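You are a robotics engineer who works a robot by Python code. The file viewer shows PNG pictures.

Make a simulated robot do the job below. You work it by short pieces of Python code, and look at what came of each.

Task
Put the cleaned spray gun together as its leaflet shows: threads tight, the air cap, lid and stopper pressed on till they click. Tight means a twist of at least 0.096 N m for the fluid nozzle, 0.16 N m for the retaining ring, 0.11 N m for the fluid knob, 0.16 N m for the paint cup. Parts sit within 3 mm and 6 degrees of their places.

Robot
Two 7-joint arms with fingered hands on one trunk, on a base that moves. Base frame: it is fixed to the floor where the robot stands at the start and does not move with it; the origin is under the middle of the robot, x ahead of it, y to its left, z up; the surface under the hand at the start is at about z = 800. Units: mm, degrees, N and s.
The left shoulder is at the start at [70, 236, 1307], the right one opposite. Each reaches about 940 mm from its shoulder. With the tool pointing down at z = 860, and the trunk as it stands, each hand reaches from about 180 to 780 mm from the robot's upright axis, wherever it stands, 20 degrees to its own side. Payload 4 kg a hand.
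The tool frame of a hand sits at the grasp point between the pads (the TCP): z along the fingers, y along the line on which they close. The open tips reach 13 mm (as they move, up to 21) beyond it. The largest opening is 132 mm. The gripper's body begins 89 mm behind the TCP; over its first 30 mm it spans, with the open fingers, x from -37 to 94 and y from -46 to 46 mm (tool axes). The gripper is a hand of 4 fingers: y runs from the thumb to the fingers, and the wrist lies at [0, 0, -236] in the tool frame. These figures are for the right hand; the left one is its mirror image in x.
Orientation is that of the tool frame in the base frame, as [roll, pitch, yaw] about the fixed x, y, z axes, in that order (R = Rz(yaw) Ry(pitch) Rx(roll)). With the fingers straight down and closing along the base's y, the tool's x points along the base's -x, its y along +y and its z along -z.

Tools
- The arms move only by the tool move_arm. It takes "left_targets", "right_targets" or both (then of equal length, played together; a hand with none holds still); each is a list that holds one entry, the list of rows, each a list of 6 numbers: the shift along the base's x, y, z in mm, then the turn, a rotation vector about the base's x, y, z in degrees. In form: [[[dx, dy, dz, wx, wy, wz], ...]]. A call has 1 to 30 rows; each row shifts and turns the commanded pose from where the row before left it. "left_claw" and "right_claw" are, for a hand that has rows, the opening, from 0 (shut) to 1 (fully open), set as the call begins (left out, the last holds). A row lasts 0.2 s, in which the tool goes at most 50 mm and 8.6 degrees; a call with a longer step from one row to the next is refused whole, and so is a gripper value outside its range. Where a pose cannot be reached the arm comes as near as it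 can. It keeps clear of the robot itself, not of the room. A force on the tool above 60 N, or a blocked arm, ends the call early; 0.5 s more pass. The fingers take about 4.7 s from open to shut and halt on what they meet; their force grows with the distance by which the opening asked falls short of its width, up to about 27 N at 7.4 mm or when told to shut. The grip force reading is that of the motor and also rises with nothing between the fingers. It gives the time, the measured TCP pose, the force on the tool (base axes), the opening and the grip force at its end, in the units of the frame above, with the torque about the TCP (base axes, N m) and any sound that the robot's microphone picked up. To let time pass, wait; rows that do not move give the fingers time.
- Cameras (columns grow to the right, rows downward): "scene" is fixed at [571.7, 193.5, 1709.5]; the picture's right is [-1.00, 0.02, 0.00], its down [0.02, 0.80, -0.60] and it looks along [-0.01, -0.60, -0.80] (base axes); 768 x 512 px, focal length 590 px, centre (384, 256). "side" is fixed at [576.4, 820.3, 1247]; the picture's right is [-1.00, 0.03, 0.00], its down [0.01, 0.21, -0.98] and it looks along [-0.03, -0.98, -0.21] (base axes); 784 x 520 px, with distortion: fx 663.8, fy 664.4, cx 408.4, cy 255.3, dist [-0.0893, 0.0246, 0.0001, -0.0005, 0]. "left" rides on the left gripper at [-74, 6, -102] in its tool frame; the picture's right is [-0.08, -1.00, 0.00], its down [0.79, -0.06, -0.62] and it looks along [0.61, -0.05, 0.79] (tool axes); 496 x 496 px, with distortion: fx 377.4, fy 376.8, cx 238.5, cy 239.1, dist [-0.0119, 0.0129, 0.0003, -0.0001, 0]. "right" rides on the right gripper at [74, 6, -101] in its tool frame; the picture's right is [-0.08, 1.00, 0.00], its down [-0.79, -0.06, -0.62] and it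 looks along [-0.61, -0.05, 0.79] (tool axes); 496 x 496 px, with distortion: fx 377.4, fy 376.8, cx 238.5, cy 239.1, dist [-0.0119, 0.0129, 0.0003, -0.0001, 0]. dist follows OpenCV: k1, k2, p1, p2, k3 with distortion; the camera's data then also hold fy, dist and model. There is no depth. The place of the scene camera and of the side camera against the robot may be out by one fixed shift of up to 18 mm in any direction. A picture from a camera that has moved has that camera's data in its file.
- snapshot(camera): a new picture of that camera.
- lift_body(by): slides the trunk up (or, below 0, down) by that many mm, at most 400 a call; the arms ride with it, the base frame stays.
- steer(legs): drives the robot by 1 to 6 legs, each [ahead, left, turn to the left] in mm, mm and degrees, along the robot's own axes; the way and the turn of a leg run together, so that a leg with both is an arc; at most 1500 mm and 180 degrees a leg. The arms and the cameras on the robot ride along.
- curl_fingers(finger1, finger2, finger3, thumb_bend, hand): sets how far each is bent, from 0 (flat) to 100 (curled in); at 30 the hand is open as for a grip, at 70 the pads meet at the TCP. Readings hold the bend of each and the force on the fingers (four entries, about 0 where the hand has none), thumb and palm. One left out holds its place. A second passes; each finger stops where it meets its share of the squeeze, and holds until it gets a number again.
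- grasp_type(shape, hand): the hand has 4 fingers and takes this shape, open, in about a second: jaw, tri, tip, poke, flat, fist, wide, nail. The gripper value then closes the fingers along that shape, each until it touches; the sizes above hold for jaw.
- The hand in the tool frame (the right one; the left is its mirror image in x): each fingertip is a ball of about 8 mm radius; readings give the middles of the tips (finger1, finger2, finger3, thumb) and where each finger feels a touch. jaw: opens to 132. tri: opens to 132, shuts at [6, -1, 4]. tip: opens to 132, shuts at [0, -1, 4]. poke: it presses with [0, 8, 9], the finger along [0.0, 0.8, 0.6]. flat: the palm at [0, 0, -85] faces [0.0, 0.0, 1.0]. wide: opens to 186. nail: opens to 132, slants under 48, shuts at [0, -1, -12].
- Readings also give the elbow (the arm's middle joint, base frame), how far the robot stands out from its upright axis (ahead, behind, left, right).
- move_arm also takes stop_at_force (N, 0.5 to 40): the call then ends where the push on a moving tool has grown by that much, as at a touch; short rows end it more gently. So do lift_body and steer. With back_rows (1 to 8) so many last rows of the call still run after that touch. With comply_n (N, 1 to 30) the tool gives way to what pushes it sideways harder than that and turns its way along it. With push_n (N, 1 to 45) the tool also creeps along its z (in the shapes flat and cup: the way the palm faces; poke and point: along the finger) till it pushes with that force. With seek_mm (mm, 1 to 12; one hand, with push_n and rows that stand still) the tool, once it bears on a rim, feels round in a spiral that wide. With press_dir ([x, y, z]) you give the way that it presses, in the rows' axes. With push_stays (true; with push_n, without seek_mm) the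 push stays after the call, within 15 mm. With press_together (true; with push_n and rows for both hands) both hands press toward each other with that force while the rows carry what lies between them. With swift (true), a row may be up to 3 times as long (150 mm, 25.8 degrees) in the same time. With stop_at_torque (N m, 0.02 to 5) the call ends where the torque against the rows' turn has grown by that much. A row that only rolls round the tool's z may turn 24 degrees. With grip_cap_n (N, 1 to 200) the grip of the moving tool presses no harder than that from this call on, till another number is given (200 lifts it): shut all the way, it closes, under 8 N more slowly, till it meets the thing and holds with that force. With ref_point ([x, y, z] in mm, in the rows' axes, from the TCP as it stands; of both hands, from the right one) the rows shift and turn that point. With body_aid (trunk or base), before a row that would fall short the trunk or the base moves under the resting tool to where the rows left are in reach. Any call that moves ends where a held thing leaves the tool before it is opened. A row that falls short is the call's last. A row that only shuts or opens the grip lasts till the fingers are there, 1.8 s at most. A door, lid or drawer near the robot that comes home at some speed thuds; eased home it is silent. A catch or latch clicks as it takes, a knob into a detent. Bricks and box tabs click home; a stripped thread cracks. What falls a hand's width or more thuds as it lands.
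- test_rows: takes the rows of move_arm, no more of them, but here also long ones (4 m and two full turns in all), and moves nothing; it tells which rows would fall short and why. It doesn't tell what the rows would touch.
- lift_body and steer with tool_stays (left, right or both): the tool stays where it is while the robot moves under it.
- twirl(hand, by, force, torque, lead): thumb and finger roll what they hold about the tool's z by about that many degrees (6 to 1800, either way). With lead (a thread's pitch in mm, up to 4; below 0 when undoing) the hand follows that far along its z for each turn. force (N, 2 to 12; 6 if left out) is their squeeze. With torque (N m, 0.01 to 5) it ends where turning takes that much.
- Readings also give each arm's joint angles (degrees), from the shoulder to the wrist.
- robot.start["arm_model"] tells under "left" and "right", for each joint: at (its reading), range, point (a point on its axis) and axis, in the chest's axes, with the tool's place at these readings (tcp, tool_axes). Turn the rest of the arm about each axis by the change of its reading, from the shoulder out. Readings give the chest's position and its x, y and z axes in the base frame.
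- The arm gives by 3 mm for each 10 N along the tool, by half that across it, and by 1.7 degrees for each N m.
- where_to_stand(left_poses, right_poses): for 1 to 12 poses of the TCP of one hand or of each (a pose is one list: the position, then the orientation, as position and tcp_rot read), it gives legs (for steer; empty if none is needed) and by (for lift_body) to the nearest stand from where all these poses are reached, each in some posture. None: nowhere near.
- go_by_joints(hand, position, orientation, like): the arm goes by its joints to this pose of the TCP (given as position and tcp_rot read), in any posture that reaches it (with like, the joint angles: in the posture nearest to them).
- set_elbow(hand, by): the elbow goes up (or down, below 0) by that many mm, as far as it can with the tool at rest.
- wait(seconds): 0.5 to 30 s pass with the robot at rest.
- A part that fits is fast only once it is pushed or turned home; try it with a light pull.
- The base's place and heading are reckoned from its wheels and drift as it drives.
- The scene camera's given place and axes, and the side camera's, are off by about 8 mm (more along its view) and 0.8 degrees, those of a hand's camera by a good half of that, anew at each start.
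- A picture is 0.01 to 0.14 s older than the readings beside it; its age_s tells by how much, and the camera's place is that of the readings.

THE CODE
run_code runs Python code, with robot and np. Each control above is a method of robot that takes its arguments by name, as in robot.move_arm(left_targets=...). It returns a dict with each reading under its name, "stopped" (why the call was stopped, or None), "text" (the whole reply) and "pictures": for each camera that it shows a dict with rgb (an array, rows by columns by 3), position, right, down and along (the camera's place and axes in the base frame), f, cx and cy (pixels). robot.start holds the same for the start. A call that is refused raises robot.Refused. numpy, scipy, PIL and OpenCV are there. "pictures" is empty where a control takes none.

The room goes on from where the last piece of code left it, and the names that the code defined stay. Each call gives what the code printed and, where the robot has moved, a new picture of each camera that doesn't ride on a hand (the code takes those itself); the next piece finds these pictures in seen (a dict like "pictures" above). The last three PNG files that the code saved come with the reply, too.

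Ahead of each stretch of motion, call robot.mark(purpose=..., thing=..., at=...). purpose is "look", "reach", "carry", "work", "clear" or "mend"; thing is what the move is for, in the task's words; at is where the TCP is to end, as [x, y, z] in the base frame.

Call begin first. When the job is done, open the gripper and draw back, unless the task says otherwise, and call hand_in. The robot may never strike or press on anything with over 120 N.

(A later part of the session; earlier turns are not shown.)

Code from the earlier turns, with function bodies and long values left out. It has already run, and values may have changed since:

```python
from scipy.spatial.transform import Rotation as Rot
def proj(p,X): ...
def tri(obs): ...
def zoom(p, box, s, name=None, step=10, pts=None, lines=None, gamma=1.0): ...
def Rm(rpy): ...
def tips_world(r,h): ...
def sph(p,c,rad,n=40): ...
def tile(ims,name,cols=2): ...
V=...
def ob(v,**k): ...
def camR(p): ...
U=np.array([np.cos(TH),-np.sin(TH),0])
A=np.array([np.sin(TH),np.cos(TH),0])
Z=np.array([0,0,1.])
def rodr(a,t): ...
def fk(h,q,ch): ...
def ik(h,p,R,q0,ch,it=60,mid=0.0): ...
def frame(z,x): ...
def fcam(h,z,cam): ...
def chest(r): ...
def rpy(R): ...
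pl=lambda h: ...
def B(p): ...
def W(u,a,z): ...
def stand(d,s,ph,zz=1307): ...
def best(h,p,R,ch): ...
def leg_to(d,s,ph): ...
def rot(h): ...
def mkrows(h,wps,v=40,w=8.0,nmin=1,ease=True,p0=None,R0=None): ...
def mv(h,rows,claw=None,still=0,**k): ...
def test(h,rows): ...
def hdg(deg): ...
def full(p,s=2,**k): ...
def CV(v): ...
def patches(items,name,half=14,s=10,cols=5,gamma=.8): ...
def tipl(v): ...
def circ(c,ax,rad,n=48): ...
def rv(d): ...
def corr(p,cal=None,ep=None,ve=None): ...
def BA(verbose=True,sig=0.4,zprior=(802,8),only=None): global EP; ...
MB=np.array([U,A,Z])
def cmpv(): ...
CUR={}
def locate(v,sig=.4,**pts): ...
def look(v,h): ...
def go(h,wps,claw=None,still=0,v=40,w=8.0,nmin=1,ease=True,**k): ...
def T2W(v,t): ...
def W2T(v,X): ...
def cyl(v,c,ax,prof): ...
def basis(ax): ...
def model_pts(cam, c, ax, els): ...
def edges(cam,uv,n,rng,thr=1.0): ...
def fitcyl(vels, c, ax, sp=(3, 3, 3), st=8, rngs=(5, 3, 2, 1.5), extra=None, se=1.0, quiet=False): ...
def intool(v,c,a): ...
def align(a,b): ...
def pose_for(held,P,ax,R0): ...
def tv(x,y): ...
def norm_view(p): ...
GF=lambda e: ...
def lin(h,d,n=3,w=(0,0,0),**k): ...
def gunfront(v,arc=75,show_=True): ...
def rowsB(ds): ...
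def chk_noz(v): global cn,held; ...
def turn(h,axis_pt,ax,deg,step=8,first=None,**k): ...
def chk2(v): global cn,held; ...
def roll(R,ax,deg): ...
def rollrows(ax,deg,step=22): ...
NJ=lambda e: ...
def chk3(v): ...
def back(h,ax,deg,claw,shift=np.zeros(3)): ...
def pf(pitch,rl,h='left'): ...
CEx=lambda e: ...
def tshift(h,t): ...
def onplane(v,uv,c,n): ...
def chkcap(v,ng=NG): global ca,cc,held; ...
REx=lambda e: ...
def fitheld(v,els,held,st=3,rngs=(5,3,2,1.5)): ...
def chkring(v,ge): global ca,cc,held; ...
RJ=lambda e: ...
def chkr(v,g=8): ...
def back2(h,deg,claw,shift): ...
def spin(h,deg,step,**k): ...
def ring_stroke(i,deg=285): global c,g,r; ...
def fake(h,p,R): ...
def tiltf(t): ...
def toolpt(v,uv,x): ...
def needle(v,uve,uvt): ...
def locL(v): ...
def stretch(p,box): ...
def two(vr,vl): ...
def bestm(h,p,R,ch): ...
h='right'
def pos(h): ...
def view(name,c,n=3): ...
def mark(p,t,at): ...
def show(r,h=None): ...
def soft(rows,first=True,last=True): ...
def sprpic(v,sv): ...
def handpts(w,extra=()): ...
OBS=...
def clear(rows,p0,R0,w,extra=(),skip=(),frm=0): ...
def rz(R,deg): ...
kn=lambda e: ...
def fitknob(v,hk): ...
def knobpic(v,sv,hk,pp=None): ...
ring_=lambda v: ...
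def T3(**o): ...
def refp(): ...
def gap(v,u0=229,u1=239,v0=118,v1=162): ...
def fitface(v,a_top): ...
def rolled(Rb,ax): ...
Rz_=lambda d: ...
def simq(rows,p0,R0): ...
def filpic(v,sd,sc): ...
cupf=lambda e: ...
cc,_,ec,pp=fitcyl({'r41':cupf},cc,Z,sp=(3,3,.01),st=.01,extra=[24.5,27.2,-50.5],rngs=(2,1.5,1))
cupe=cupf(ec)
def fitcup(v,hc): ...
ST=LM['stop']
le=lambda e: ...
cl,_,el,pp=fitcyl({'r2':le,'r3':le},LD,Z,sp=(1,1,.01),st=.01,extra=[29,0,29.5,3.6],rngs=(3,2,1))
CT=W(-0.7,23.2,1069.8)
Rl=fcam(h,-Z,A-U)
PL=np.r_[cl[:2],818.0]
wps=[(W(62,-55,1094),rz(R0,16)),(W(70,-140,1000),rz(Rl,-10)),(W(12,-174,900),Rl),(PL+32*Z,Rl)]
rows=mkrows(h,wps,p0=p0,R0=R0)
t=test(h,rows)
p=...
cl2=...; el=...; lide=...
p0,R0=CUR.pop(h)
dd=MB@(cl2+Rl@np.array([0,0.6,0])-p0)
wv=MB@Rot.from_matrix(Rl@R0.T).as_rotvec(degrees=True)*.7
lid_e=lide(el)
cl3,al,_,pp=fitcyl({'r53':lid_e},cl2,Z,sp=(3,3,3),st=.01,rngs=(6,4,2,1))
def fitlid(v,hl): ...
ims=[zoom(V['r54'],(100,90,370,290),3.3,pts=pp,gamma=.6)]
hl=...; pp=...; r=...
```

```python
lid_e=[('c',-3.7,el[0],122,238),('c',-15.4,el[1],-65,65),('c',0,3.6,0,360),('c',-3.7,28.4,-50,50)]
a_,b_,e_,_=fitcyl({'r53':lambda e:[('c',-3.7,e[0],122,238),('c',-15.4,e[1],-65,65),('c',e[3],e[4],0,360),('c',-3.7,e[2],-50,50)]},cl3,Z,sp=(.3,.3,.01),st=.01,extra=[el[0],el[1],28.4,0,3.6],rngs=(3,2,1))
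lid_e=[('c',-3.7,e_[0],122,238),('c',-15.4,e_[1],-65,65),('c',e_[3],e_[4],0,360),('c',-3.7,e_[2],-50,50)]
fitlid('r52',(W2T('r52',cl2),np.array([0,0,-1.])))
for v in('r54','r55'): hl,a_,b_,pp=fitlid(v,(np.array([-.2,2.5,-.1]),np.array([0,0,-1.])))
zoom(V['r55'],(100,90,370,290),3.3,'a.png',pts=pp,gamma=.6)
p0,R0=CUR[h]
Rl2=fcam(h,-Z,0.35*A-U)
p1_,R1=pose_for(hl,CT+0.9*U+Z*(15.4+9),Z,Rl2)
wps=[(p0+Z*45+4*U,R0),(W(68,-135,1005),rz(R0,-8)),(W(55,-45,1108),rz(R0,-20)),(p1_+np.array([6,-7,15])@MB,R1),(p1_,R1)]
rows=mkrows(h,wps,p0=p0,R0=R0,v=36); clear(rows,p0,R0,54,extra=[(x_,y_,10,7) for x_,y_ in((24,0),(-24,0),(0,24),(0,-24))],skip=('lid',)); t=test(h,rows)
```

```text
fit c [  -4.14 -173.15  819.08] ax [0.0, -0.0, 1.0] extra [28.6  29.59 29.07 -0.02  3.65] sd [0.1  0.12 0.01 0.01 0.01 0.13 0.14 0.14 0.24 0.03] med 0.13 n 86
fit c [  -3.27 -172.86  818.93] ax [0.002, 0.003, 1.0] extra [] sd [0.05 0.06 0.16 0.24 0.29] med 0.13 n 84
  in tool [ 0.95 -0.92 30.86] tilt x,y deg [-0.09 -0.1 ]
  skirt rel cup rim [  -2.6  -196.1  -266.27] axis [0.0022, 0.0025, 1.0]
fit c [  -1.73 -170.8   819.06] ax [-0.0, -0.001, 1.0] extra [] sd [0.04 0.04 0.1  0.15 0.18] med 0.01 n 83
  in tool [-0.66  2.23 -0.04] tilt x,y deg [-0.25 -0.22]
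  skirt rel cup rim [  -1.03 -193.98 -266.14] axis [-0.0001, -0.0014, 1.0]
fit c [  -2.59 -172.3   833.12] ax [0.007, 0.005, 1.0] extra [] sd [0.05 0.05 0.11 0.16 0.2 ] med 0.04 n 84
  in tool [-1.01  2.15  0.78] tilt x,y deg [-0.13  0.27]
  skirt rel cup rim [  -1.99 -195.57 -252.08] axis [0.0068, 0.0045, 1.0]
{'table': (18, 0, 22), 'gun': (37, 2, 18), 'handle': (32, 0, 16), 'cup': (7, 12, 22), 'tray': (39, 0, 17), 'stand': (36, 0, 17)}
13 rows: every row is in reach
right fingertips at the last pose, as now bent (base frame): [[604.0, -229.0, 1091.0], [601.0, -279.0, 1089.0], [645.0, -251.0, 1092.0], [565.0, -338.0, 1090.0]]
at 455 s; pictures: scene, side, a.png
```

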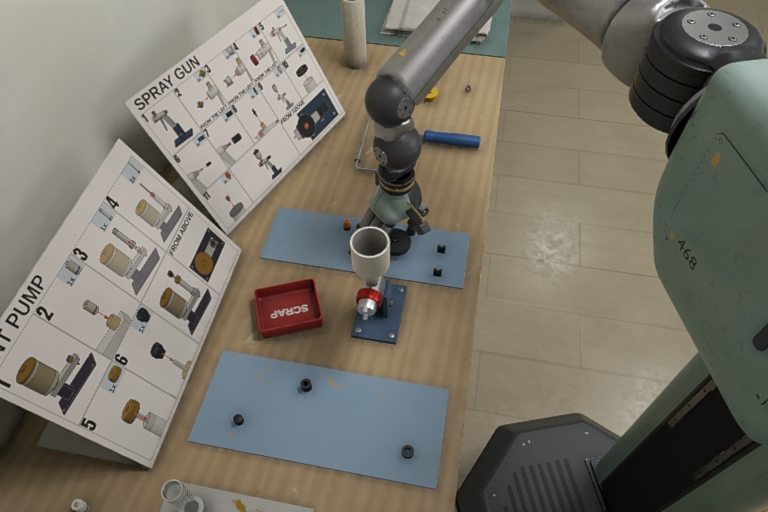

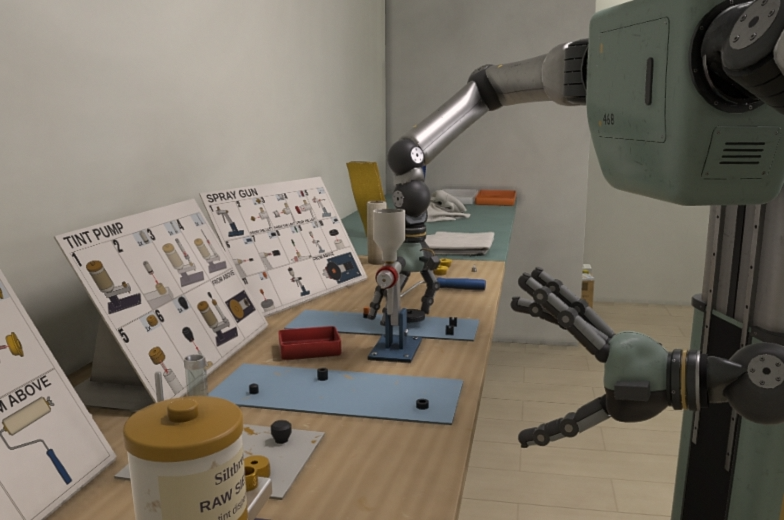

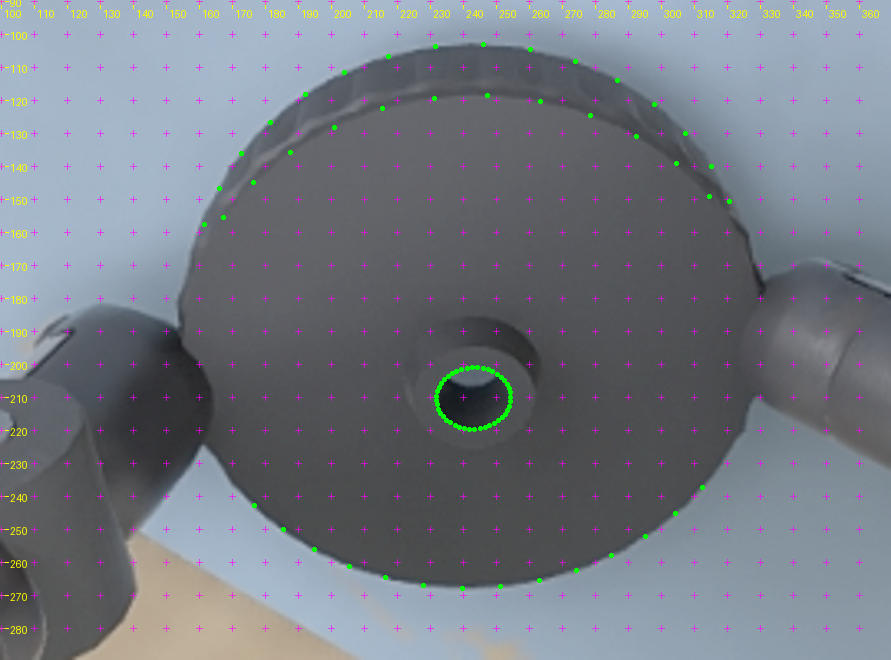

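```python
r=show(robot.wait(seconds=1.0),h)
c=look('r56',h); hl2,a_,b_,pp=fitlid('r56',hl)
```

```text
t 456.4 stopped: None
  * right_mean force : [-0.41, 0.01, 0.0]
  * right_touch : [None, [-1.0, 30.5, 5.7], None, [-0.5, -27.7, 5.3]]
  right B [  -4.57 -173.4   833.8 ] rot [-179.8, 0.0, 123.3] F(uaz) [0.35 0.28 0.9 ] T(uaz) [ 0.01 -0.06 -0.01] w 53.0 ff 10.9 [0.0, 8.9, 0.0, 0.1, 9.3, 0.0] q [89.4, 78.8, -121.4, 113.9, -60.5, -12.7, 96.8]
   meanF(uaz) [-0.4  -0.07  0.  ]
r56 tcp [  -4.82 -173.08  833.81] x [-0.71, 0.704, -0.001] z [-0.002, -0.003, -1.0]
fit c [  -2.6  -172.29  832.99] ax [0.006, 0.005, 1.0] extra [] sd [0.05 0.05 0.12 0.17 0.2 ] med 0.09 n 85
  in tool [-1.02  2.12  0.82] tilt x,y deg [-0.11  0.25]
  skirt rel cup rim [  -2.   -195.56 -252.21] axis [0.0064, 0.0047, 1.0]
at 456 s; pictures: scene, side
```

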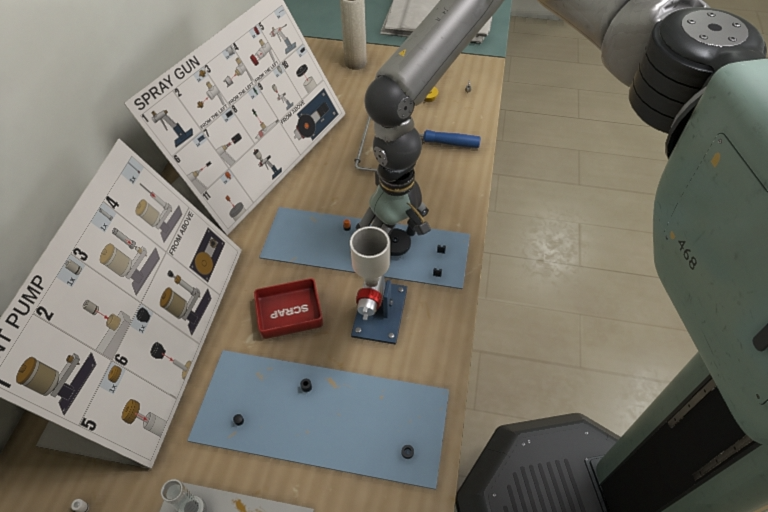

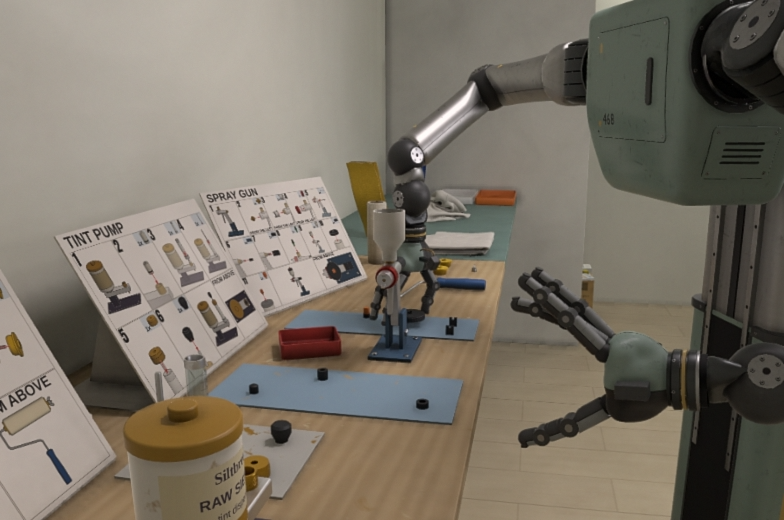

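```python
CUR.pop(h,None)
r=mv(h,soft(rows),still=2)
c=look('r57',h); view('sd38','side',6); view('sc38','scene',6)
cupw=[('s',-48,-14,ec[1],1),('s',-48,-14,ec[1],-1),cupe[4]]
def lidpic(v,sd,sc):
    global hl,cupc
    hl,a_,b_,pp=fitlid(v,hl)
    cupc,_,_,p2=fitcyl({v:cupw},CT+.9*U,Z,sp=(3,3,.01),st=.01,rngs=(5,3,2,1))
    print('  skirt rel fitted cup',MB@(a_-15.4*b_-cupc))
    zoom(V[v],(100,40,370,290),3.6,'a.png',pts=np.vstack([pp,p2[v]]),gamma=.7)
    LL=lambda vv:cyl(vv,a_-cupc+CT,b_,[(0,6.5),(-3.7,29),(-15.4,29.6)])+cyl(vv,CT,Z,[(-50.3,27.2)])
    ims=[]
    for vv in(sd,sc):
        uv=proj(CV(vv),CT[None])[0]
        for L_ in (None,LL(vv)): ims.append(zoom(V[vv],(uv[0]-28,uv[1]-32,uv[0]+28,uv[1]+36),8,gamma=.7,lines=L_))
    tile(ims,'b.png',cols=4)
lidpic('r57','sd38','sc38')
```

```text
t 460.5 stopped: None
  * right_mean force : [-0.12, 0.24, -0.23]
  * right_touch : [None, [-0.7, 31.4, 7.1], None, [0.4, -27.4, 4.9]]
  * right joints allow a turn about the tool's z of : [60.0, -280.0]
  right B [  -0.71   22.47 1093.8 ] rot [179.6, 0.4, 148.5] F(uaz) [ 0.33 -0.13 -0.8 ] T(uaz) [0.   0.   0.02] w 53.0 ff 11.3 [0.1, 8.8, 0.0, 0.0, 9.3, 0.1] q [133.1, 48.8, -124.1, 126.5, -73.7, 21.1, 112.3]
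   meanF(uaz) [-0.17  0.21 -0.23]
r57 tcp [  -1.38   21.93 1093.6 ] x [-0.942, 0.336, -0.007] z [0.01, 0.005, -1.0]
fit c [   0.29   23.61 1092.85] ax [-0.004, 0.001, 1.0] extra [] sd [0.06 0.04 0.11 0.16 0.21] med 0.22 n 87
  in tool [-1.    2.13  0.78] tilt x,y deg [-0.18  0.43]
  skirt rel cup rim [1.06 0.4  7.65] axis [-0.0041, 0.0006, 1.0]
fit c [   0.9   22.3 1069.8] ax [-0.0, -0.0, 1.0] extra [] sd [0.05 0.04 0.01 0.01 0.01] med 0.2 n 53
  skirt rel fitted cup [-0.54  1.29  7.65]
at 461 s; pictures: scene, side, a.png, b.png
```

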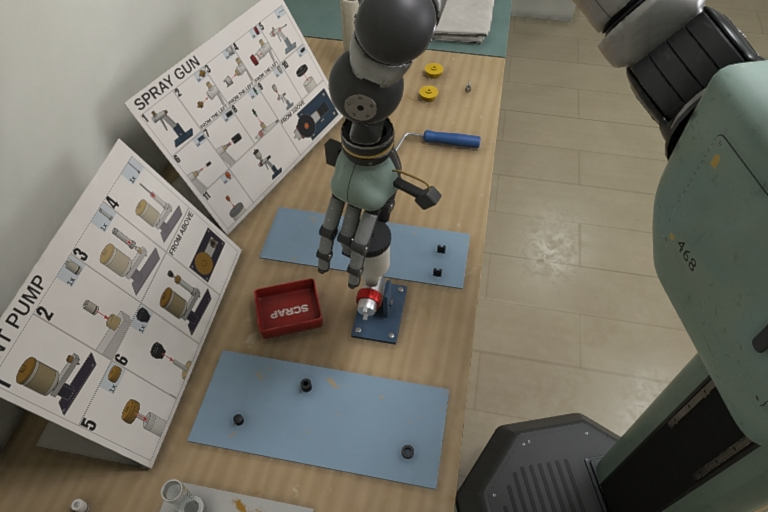

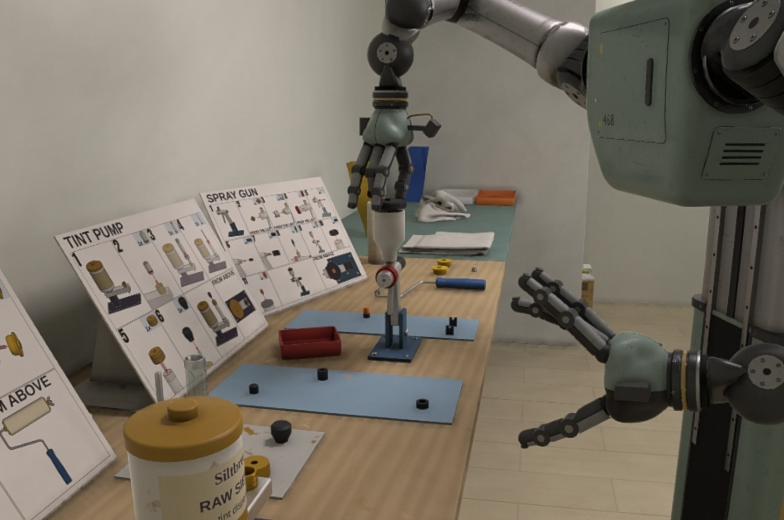

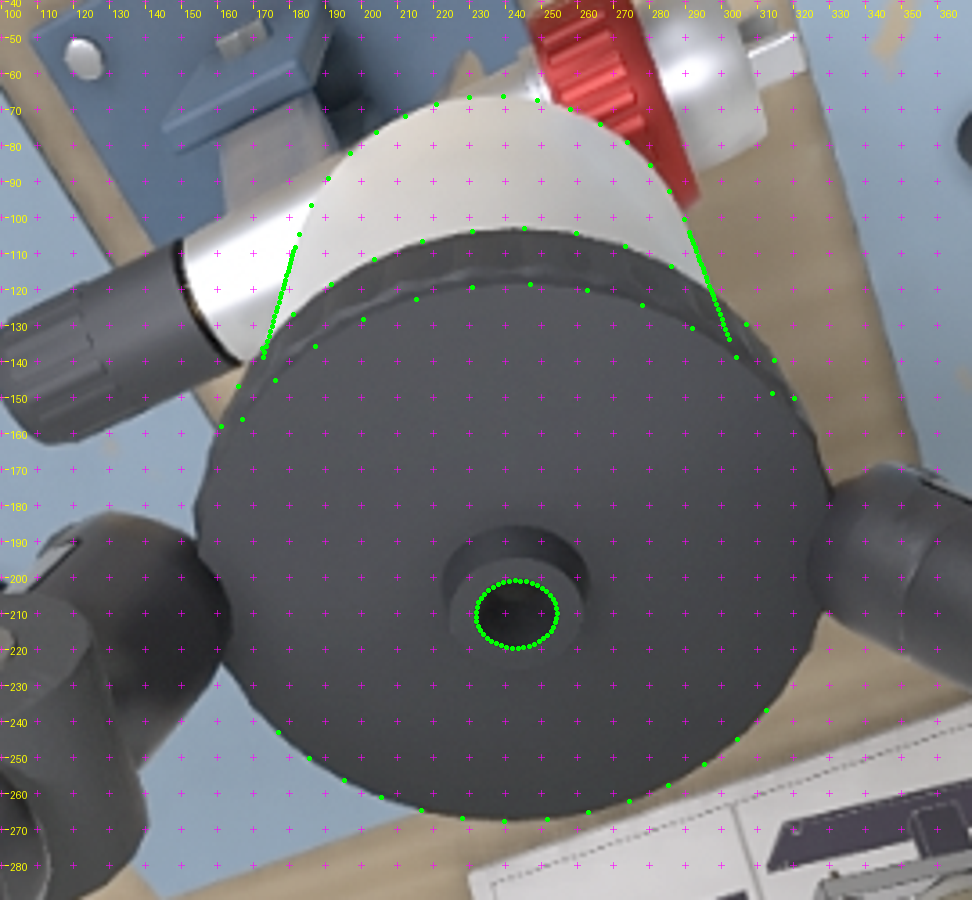

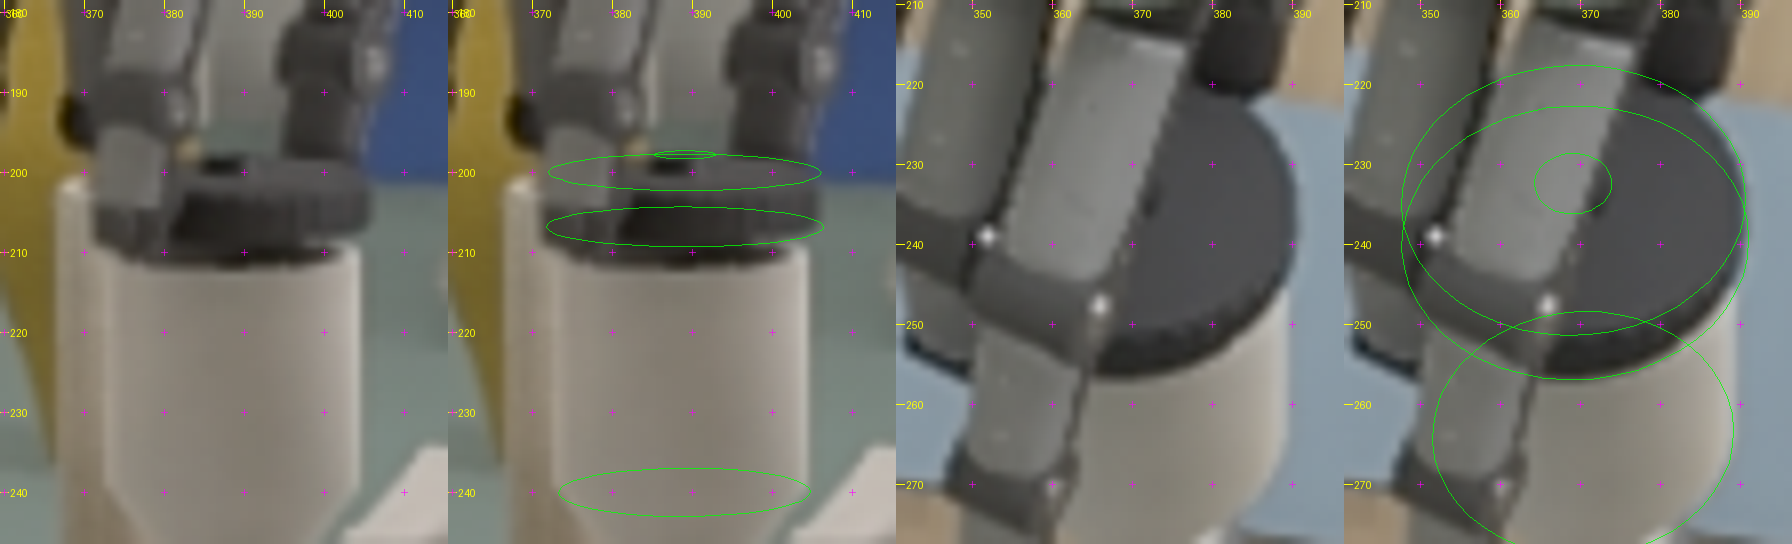

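```python
CUR.pop(h,None)
r=mv(h,rowsB([(0.25,-1.1,-2),(0,0,-2.5)]+[(0,0,-1.3)]*11),stop_at_force=3)
c=look('r58',h); view('sd39','side',6); view('sc39','scene',6)
cupw=[('s',-48,-24,ec[1],1),('s',-48,-24,ec[1],-1),cupe[4]]
lidpic('r58','sd39','sc39')
```

```text
t 463.6 stopped: stopped in row 13 (right hand): the force on the tool changed by as much as was asked; the commanded pose now lies on the row's line, as far along as the tool got
  * right_touch : [None, [-0.9, 31.0, 7.2], None, [1.4, -26.7, 5.0]]
  * right joints allow a turn about the tool's z of : [60.0, -280.0]
  * stopped in row 13 (right hand) : the force on the tool changed by as much as was asked; the commanded pose now lies on the row's line, as far along as the tool got
  right B [  -1.34   20.09 1079.2 ] rot [179.6, 0.4, 148.5] F(uaz) [-0.26  0.25  1.  ] T(uaz) [0.04 0.03 0.02] w 53.0 ff 10.9 [0.1, 9.6, 0.0, 0.0, 9.4, 0.1] q [131.7, 48.9, -125.5, 126.6, -72.2, 19.0, 112.3]
r58 tcp [  -1.4    20.39 1079.61] x [-0.942, 0.335, -0.007] z [0.009, 0.005, -1.0]
fit c [  -0.09   22.22 1079.14] ax [0.001, -0.001, 1.0] extra [] sd [0.05 0.04 0.11 0.14 0.2 ] med 0.03 n 86
  in tool [-0.61  2.16  0.49] tilt x,y deg [-0.43  0.4 ]
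  skirt rel cup rim [ 0.6  -0.96 -6.06] axis [0.0006, -0.0008, 1.0]
fit c [   0.27   22.33 1069.8 ] ax [0.0, -0.0, 1.0] extra [] sd [0.06 0.04 0.01 0.01 0.01] med 0.22 n 46
  skirt rel fitted cup [-0.37 -0.1  -6.06]
at 464 s; pictures: scene, side, a.png, b.png
```

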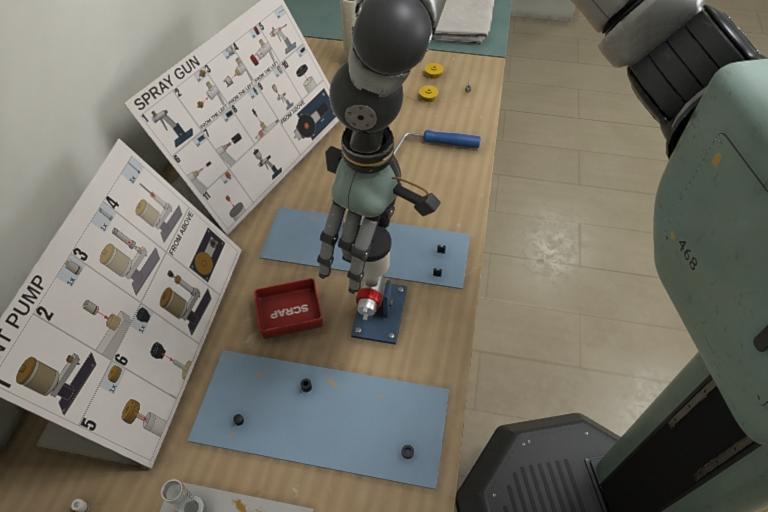

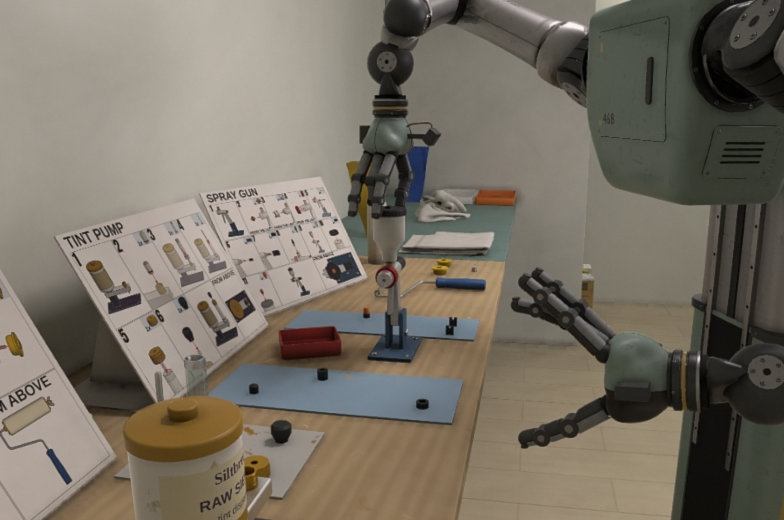

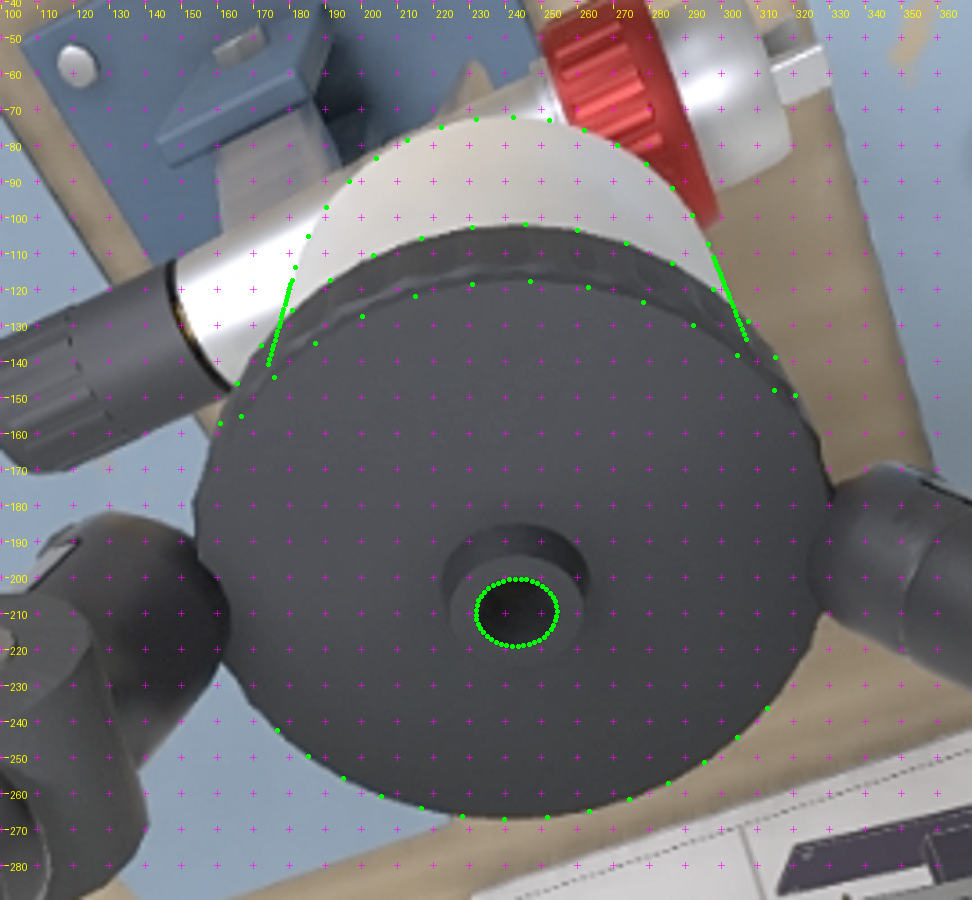

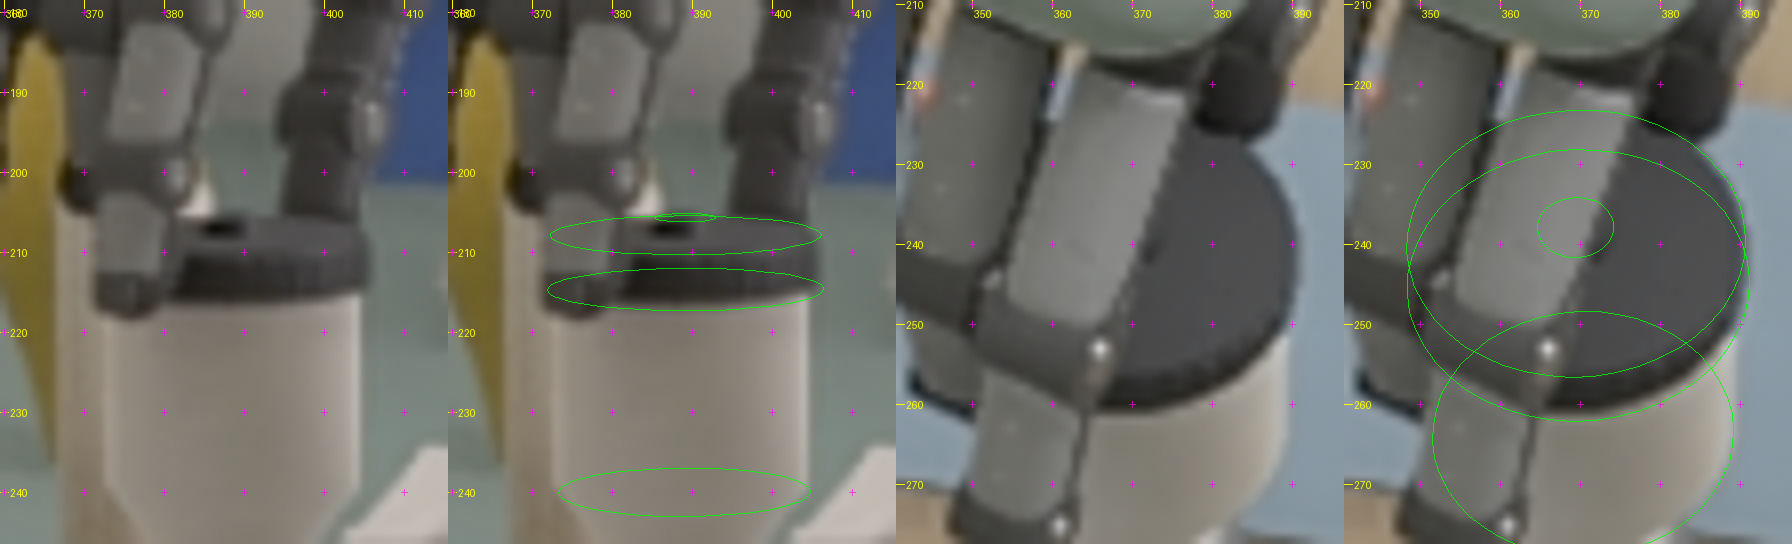

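```python
mark('work','lid',pos(h)-4*Z)
CUR.pop(h,None)
r=mv(h,rowsB([(0,0,0)]+[(0,0,-0.9)]*14),claw=0,grip_cap_n=20,stop_at_force=19)
c=look('r59',h); view('sd40','side',6); view('sc40','scene',6)
try: lidpic('r59','sd40','sc40')
except Exception as e: print(e)
```

```text
t 466.9 stopped: None
  * right_touch : [None, [-1.5, 30.7, 4.8], None, [1.0, -27.2, 3.4]]
  * right joints allow a turn about the tool's z of : [60.0, -280.0]
  * heard : snap
  right B [   1.23   21.96 1069.8 ] rot [179.2, 0.6, 148.8] F(uaz) [-0.26 -1.69 12.3 ] T(uaz) [ 0.03 -0.    0.14] w 52.1 ff 20.0 [0.0, 20.0, 0.0, 0.0, 21.9, 0.0] q [130.4, 48.9, -125.7, 126.5, -71.6, 17.5, 112.0]
r59 tcp [  -0.25   21.33 1070.32] x [-0.943, 0.332, -0.009] z [0.013, 0.01, -1.0]
fit c [   2.15   22.83 1070.53] ax [-0.084, -0.064, 0.994] extra [] sd [0.15 0.07 0.25 0.6  0.74] med 0.27 n 39
  in tool [-1.77  2.21 -0.17] tilt x,y deg [ 2.82 -4.31]
  skirt rel cup rim [  4.15   0.62 -14.58] axis [-0.0845, -0.0642, 0.9944]
fit c [   0.7    23.25 1069.8 ] ax [-0.0, -0.0, 1.0] extra [] sd [0.05 0.05 0.01 0.01 0.01] med 0.25 n 38
  skirt rel fitted cup [  2.75   0.57 -14.58]
at 467 s; pictures: scene, side, a.png, b.png
```

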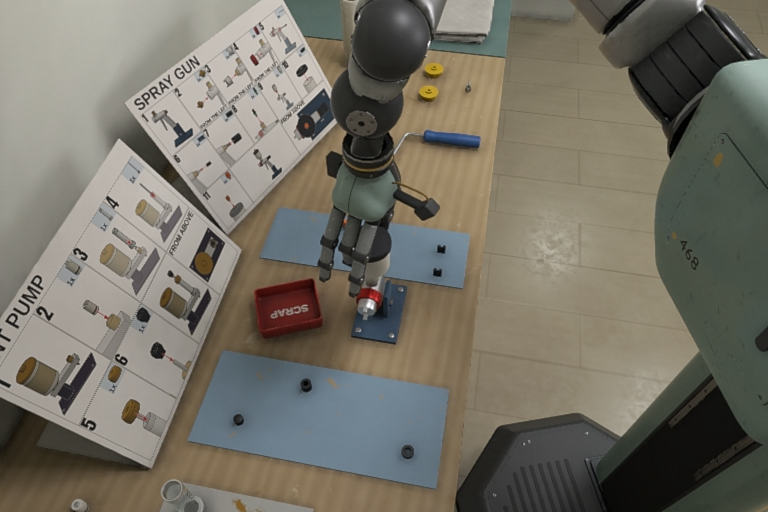

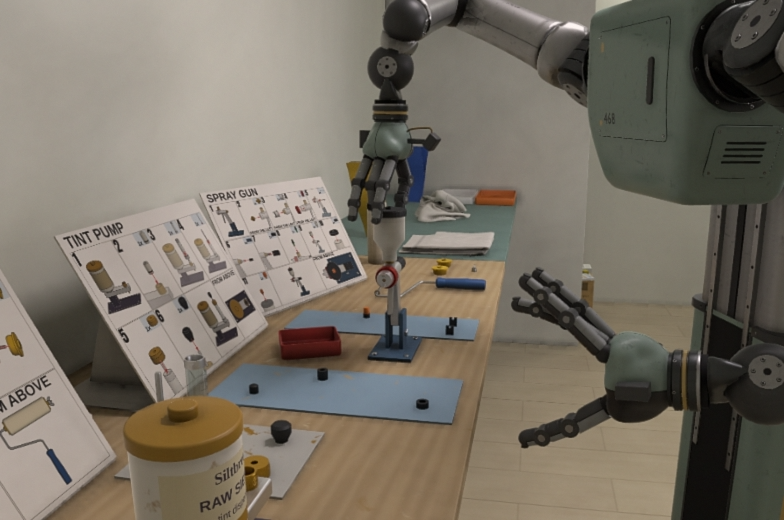

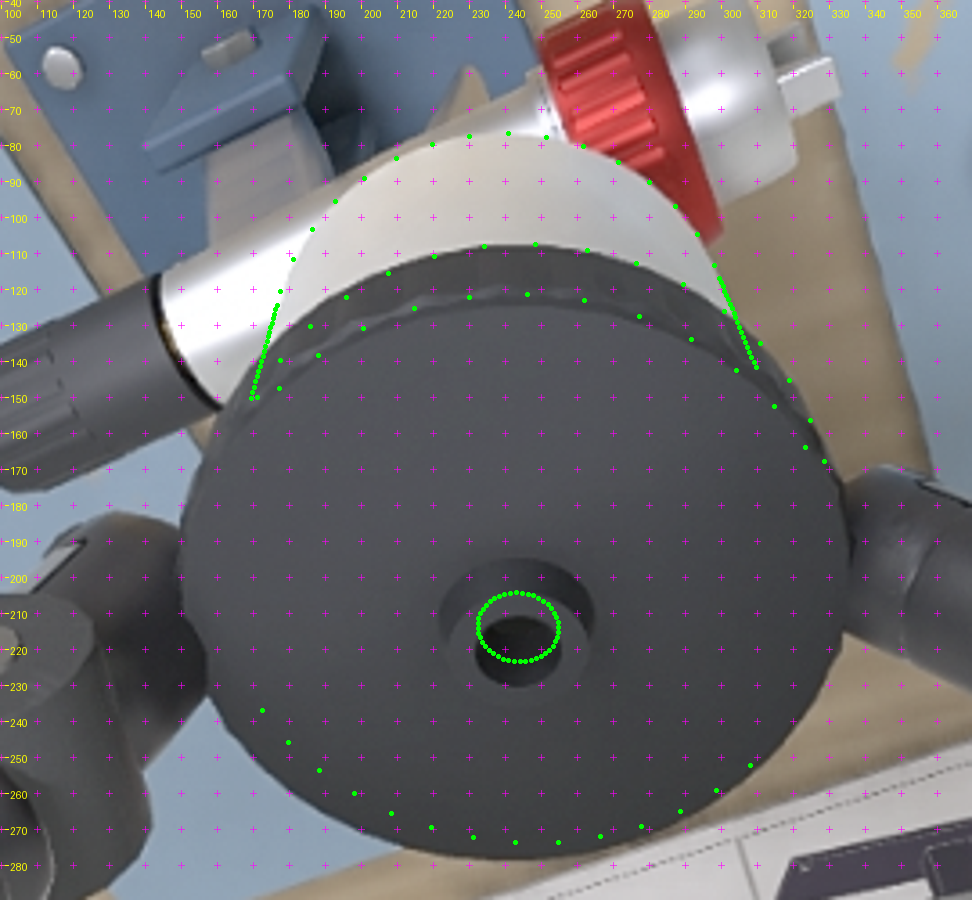

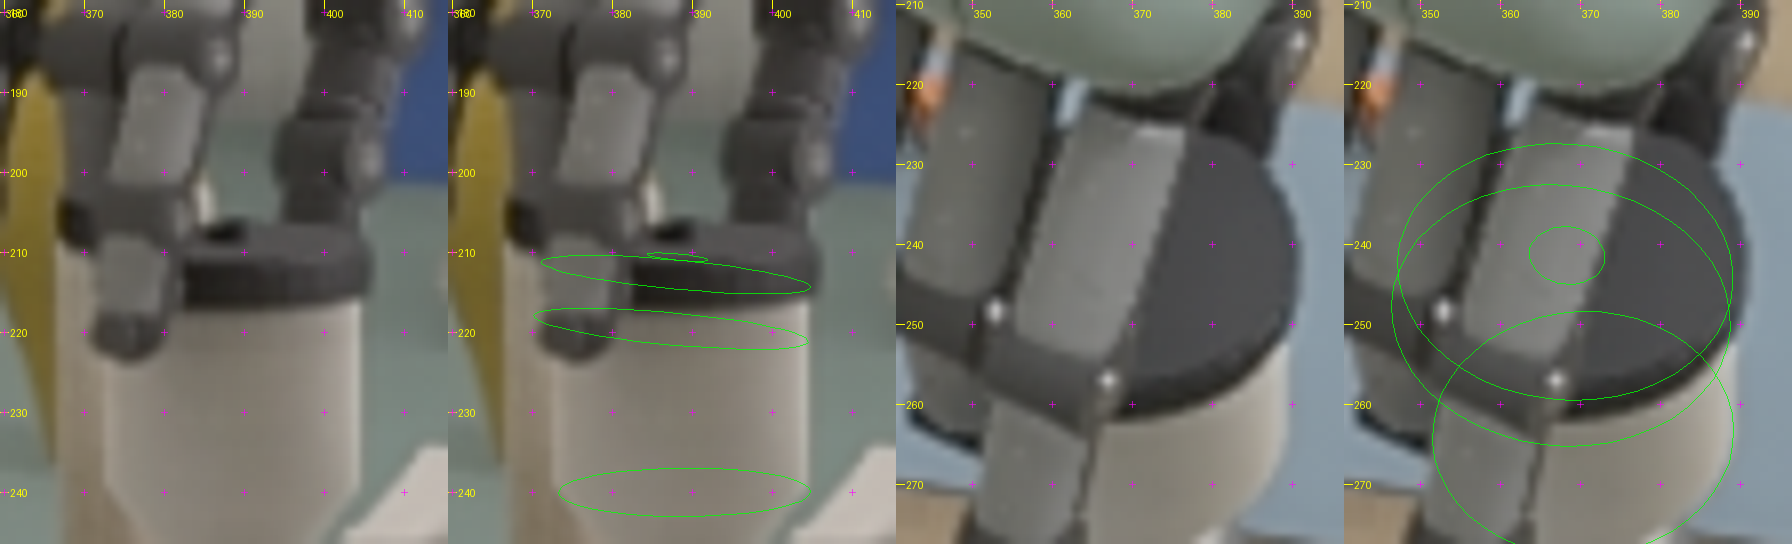

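```python
hl,a_,b_,pp=fitlid('r59',(np.array([-.6,2.1,-7]),np.array([0,0,-1.])))
CUR.pop(h,None)
r=mv(h,rowsB([(0,0,1.4)]*4),still=2)
fz=r['right_mean force'][2]
if fz>-2:
    k_=(12.3-fz)/5.6; dz=min((fz+2.8)/k_,4); print('stiffness',k_,'dz',dz)
    r=mv(h,rowsB([(0,0,dz/2)]*2),still=2)
c=look('r60',h); view('sd41','side',6); view('sc41','scene',6)
hl=(W2T('r60',CT+0.9*U-0.5*A+7.5*Z),np.array([0,0,-1.]))
lidpic('r60','sd41','sc41')
```

```text
fit c [   0.31   23.39 1076.93] ax [0.001, -0.001, 1.0] extra [] sd [0.06 0.03 0.11 0.15 0.2 ] med 0.18 n 84
  in tool [ 0.09  2.22 -6.59] tilt x,y deg [-0.61  0.73]
  skirt rel cup rim [ 1.    0.21 -8.27] axis [0.001, -0.0011, 1.0]
t 468.1 stopped: None
  * right_mean force : [-0.71, 0.02, 2.2]
  * right_touch : [None, [-0.8, 30.4, 5.2], None, [0.6, -26.8, 2.6]]
  * right joints allow a turn about the tool's z of : [60.0, -280.0]
  right B [  -0.92   21.5  1072.2 ] rot [179.4, 0.4, 148.8] F(uaz) [-0.3   0.96  1.1 ] T(uaz) [ 0.06 -0.02  0.1 ] w 52.1 ff 19.9 [0.0, 20.5, 0.0, 0.1, 20.1, 0.0] q [130.6, 49.1, -125.5, 126.7, -71.8, 17.8, 112.1]
   meanF(uaz) [-0.7  -0.13  2.2 ]
stiffness 1.803571428571429 dz 2.7722772277227716
t 469.0 stopped: None
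  * right_mean force : [0.28, 0.99, -3.16]
  * right_touch : [None, [-1.3, 31.0, 5.0], None, [1.5, -27.3, 3.3]]
  * right joints allow a turn about the tool's z of : [60.0, -280.0]
  right B [  -0.27   21.33 1071.7 ] rot [179.4, 0.3, 148.7] F(uaz) [-0.35  1.66 -3.8 ] T(uaz) [0.08 0.01 0.08] w 52.0 ff 19.7 [0.1, 19.8, 0.1, 0.0, 18.6, 0.1] q [130.7, 49.2, -125.4, 126.8, -71.9, 17.9, 112.1]
   meanF(uaz) [ 0.07  1.03 -3.16]
r60 tcp [  -1.2    21.14 1072.71] x [-0.943, 0.333, -0.006] z [0.009, 0.008, -1.0]
fit c [  -0.6    23.42 1077.47] ax [-0.0, 0.002, 1.0] extra [] sd [0.06 0.03 0.11 0.15 0.19] med 0.19 n 84
  in tool [ 0.16  2.39 -4.73] tilt x,y deg [-0.29  0.76]
  skirt rel cup rim [ 0.1   0.18 -7.73] axis [-0.0002, 0.0023, 1.0]
fit c [  -0.09   23.22 1069.8 ] ax [-0.0, -0.0, 1.0] extra [] sd [0.06 0.04 0.01 0.01 0.01] med 0.21 n 35
  skirt rel fitted cup [-0.51  0.16 -7.73]
at 469 s; pictures: scene, side, a.png, b.png
```

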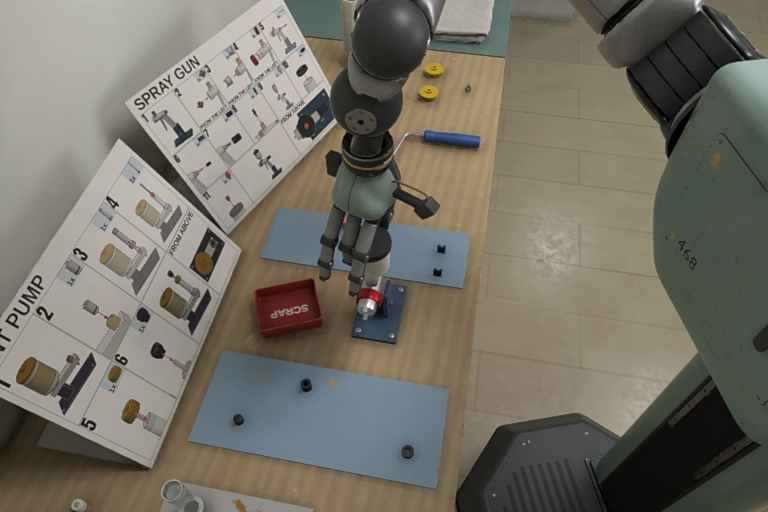

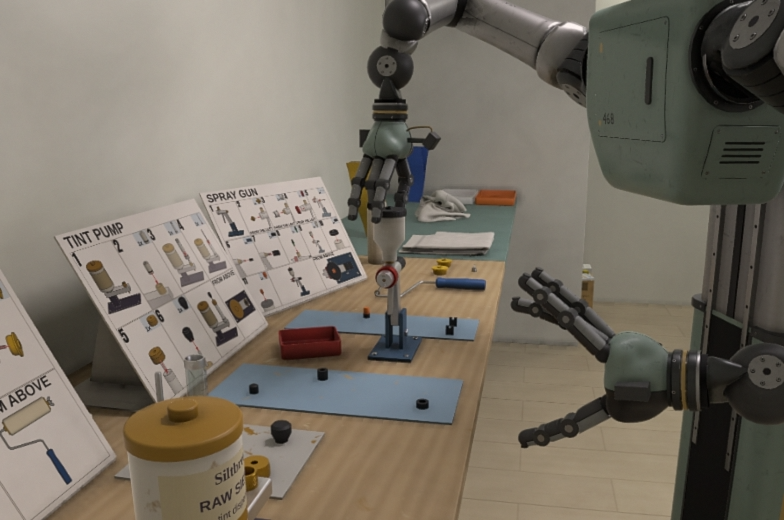

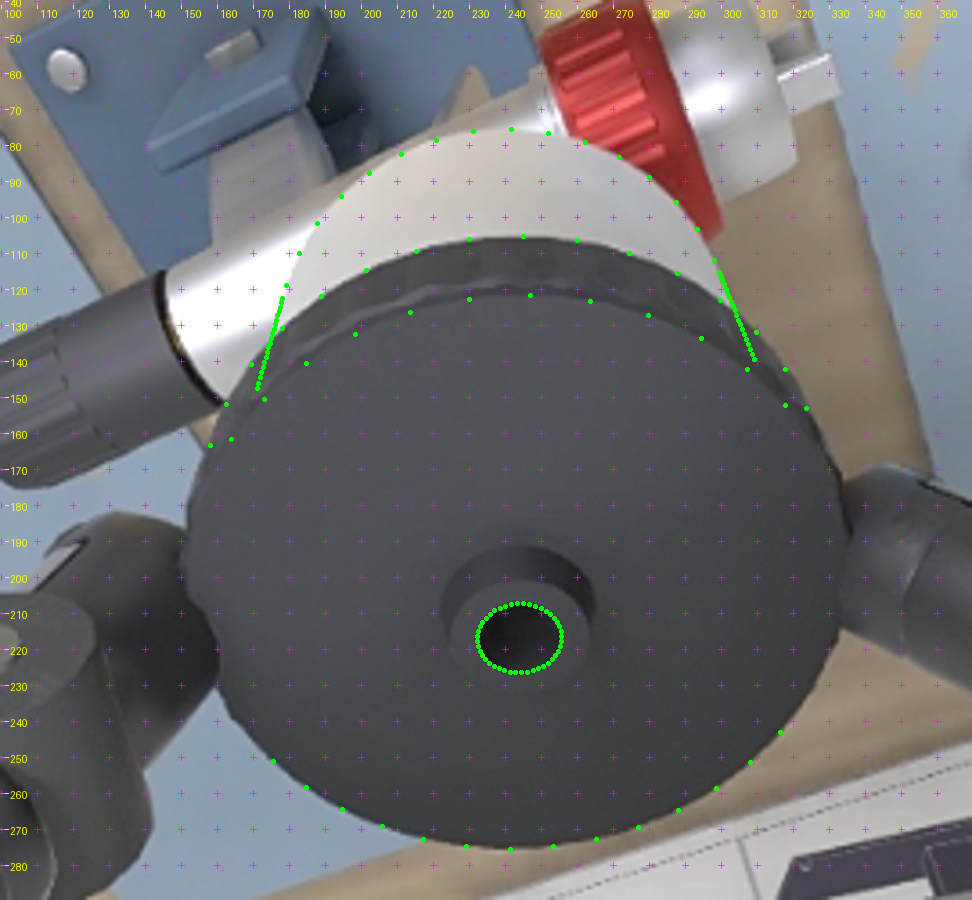

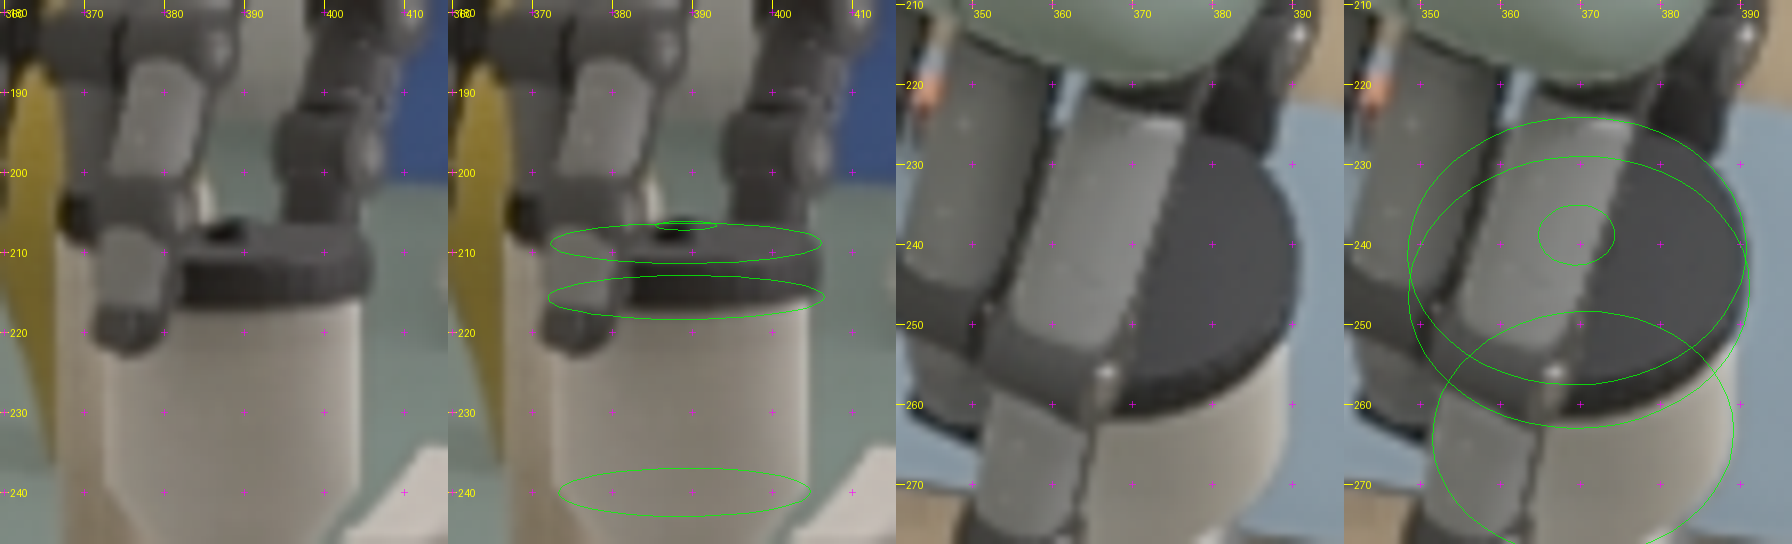

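```python
LT=CT+7.5*Z
OBS['cup']=(W(-.7,23.2,1020),W(-.7,23.2,1052),33); OBS.pop('lid')
mark('clear','lid',pos(h)+32*Z)
CUR.pop(h,None)
r=mv(h,rowsB([(0,0,0),(0,0,10),(0,0,22)]),claw=70/132)
c=look('r61',h)
hl,a_,b_,pp=fitlid('r61',(W2T('r61',LT+.8*U),np.array([0,0,-1.])))
Rp=Rl2
p0,R0=CUR[h]
wps=[(W(62,-50,1102),Rp),(W(95,-165,1000),Rp),(ST+Z*75,Rp),(ST+Z*32,Rp)]
rows=mkrows(h,wps,p0=p0,R0=R0); clear(rows+rowsB([(0,0,-31)]),p0,R0,50,skip=('stop',)); t=test(h,rows)
if t.startswith('every'):
    CUR.pop(h,None); mark('reach','stopper',ST+Z)
    r=mv(h,soft(rows,first=False),claw=24/132,still=2)
    c=look('r62',h)
    uv=proj(c,ST[None])[0]
    sp_=[(0,5.3),(-1,6.2),(-12,6.2),(-21.2,7.2)]
    tile([zoom(V['r62'],(uv[0]-40,uv[1]-52,uv[0]+40,uv[1]+30),9,lines=L_,gamma=.7) for L_ in (None,cyl('r62',ST,Z,sp_))],'a.png')
```

```text
t 471.7 stopped: None
  * right joints allow a turn about the tool's z of : [60.0, -280.0]
  right B [  -1.89   18.34 1105.5 ] rot [179.4, 0.4, 148.5] F(uaz) [ 0.22 -0.57 -0.8 ] T(uaz) [ 0.   -0.01 -0.02] w 70.3 ff 0.0 [0.0, 0.0, 0.0, 0.0, 0.1, 0.1] q [134.1, 49.4, -123.3, 126.2, -75.1, 22.5, 111.4]
r61 tcp [  -1.99   18.56 1105.74] x [-0.942, 0.336, -0.007] z [0.01, 0.007, -1.0]
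fit c [  -0.72   22.37 1077.93] ax [0.0, 0.001, 1.0] extra [] sd [0.07 0.04 0.16 0.21 0.31] med 0.09 n 85
  in tool [ 0.28  3.73 27.85] tilt x,y deg [-0.41  0.64]
  skirt rel cup rim [-0.02 -0.85 -7.27] axis [0.0003, 0.0009, 1.0]
{'table': (6, 12, 0), 'cup': (12, 0, 0), 'tray': (16, 12, 17)}
12 rows: every row is in reach
right fingertips at the last pose, as now bent (base frame): [[669.0, -449.0, 868.0], [658.0, -512.0, 852.0], [707.0, -476.0, 866.0], [613.0, -587.0, 853.0]]
t 475.6 stopped: None
  * right_mean force : [0.13, -0.16, 0.07]
  * right joints allow a turn about the tool's z of : [110.0, -230.0]
  right B [ 100.36 -201.14  857.1 ] rot [-179.8, -0.1, 149.1] F(uaz) [ 0.09  0.53 -0.4 ] T(uaz) [-0.01 -0.02  0.04] w 23.4 ff 0.1 [0.1, 0.0, 0.0, 0.0, 0.0, 0.0] q [95.8, 70.8, -123.4, 93.5, -62.2, 0.2, 61.3]
   meanF(uaz) [ 0.16 -0.13  0.07]
r62 tcp [ 100.04 -200.98  857.26] x [-0.945, 0.326, 0.002] z [-0.003, -0.003, -1.0]
at 476 s; pictures: scene, side, a.png
```

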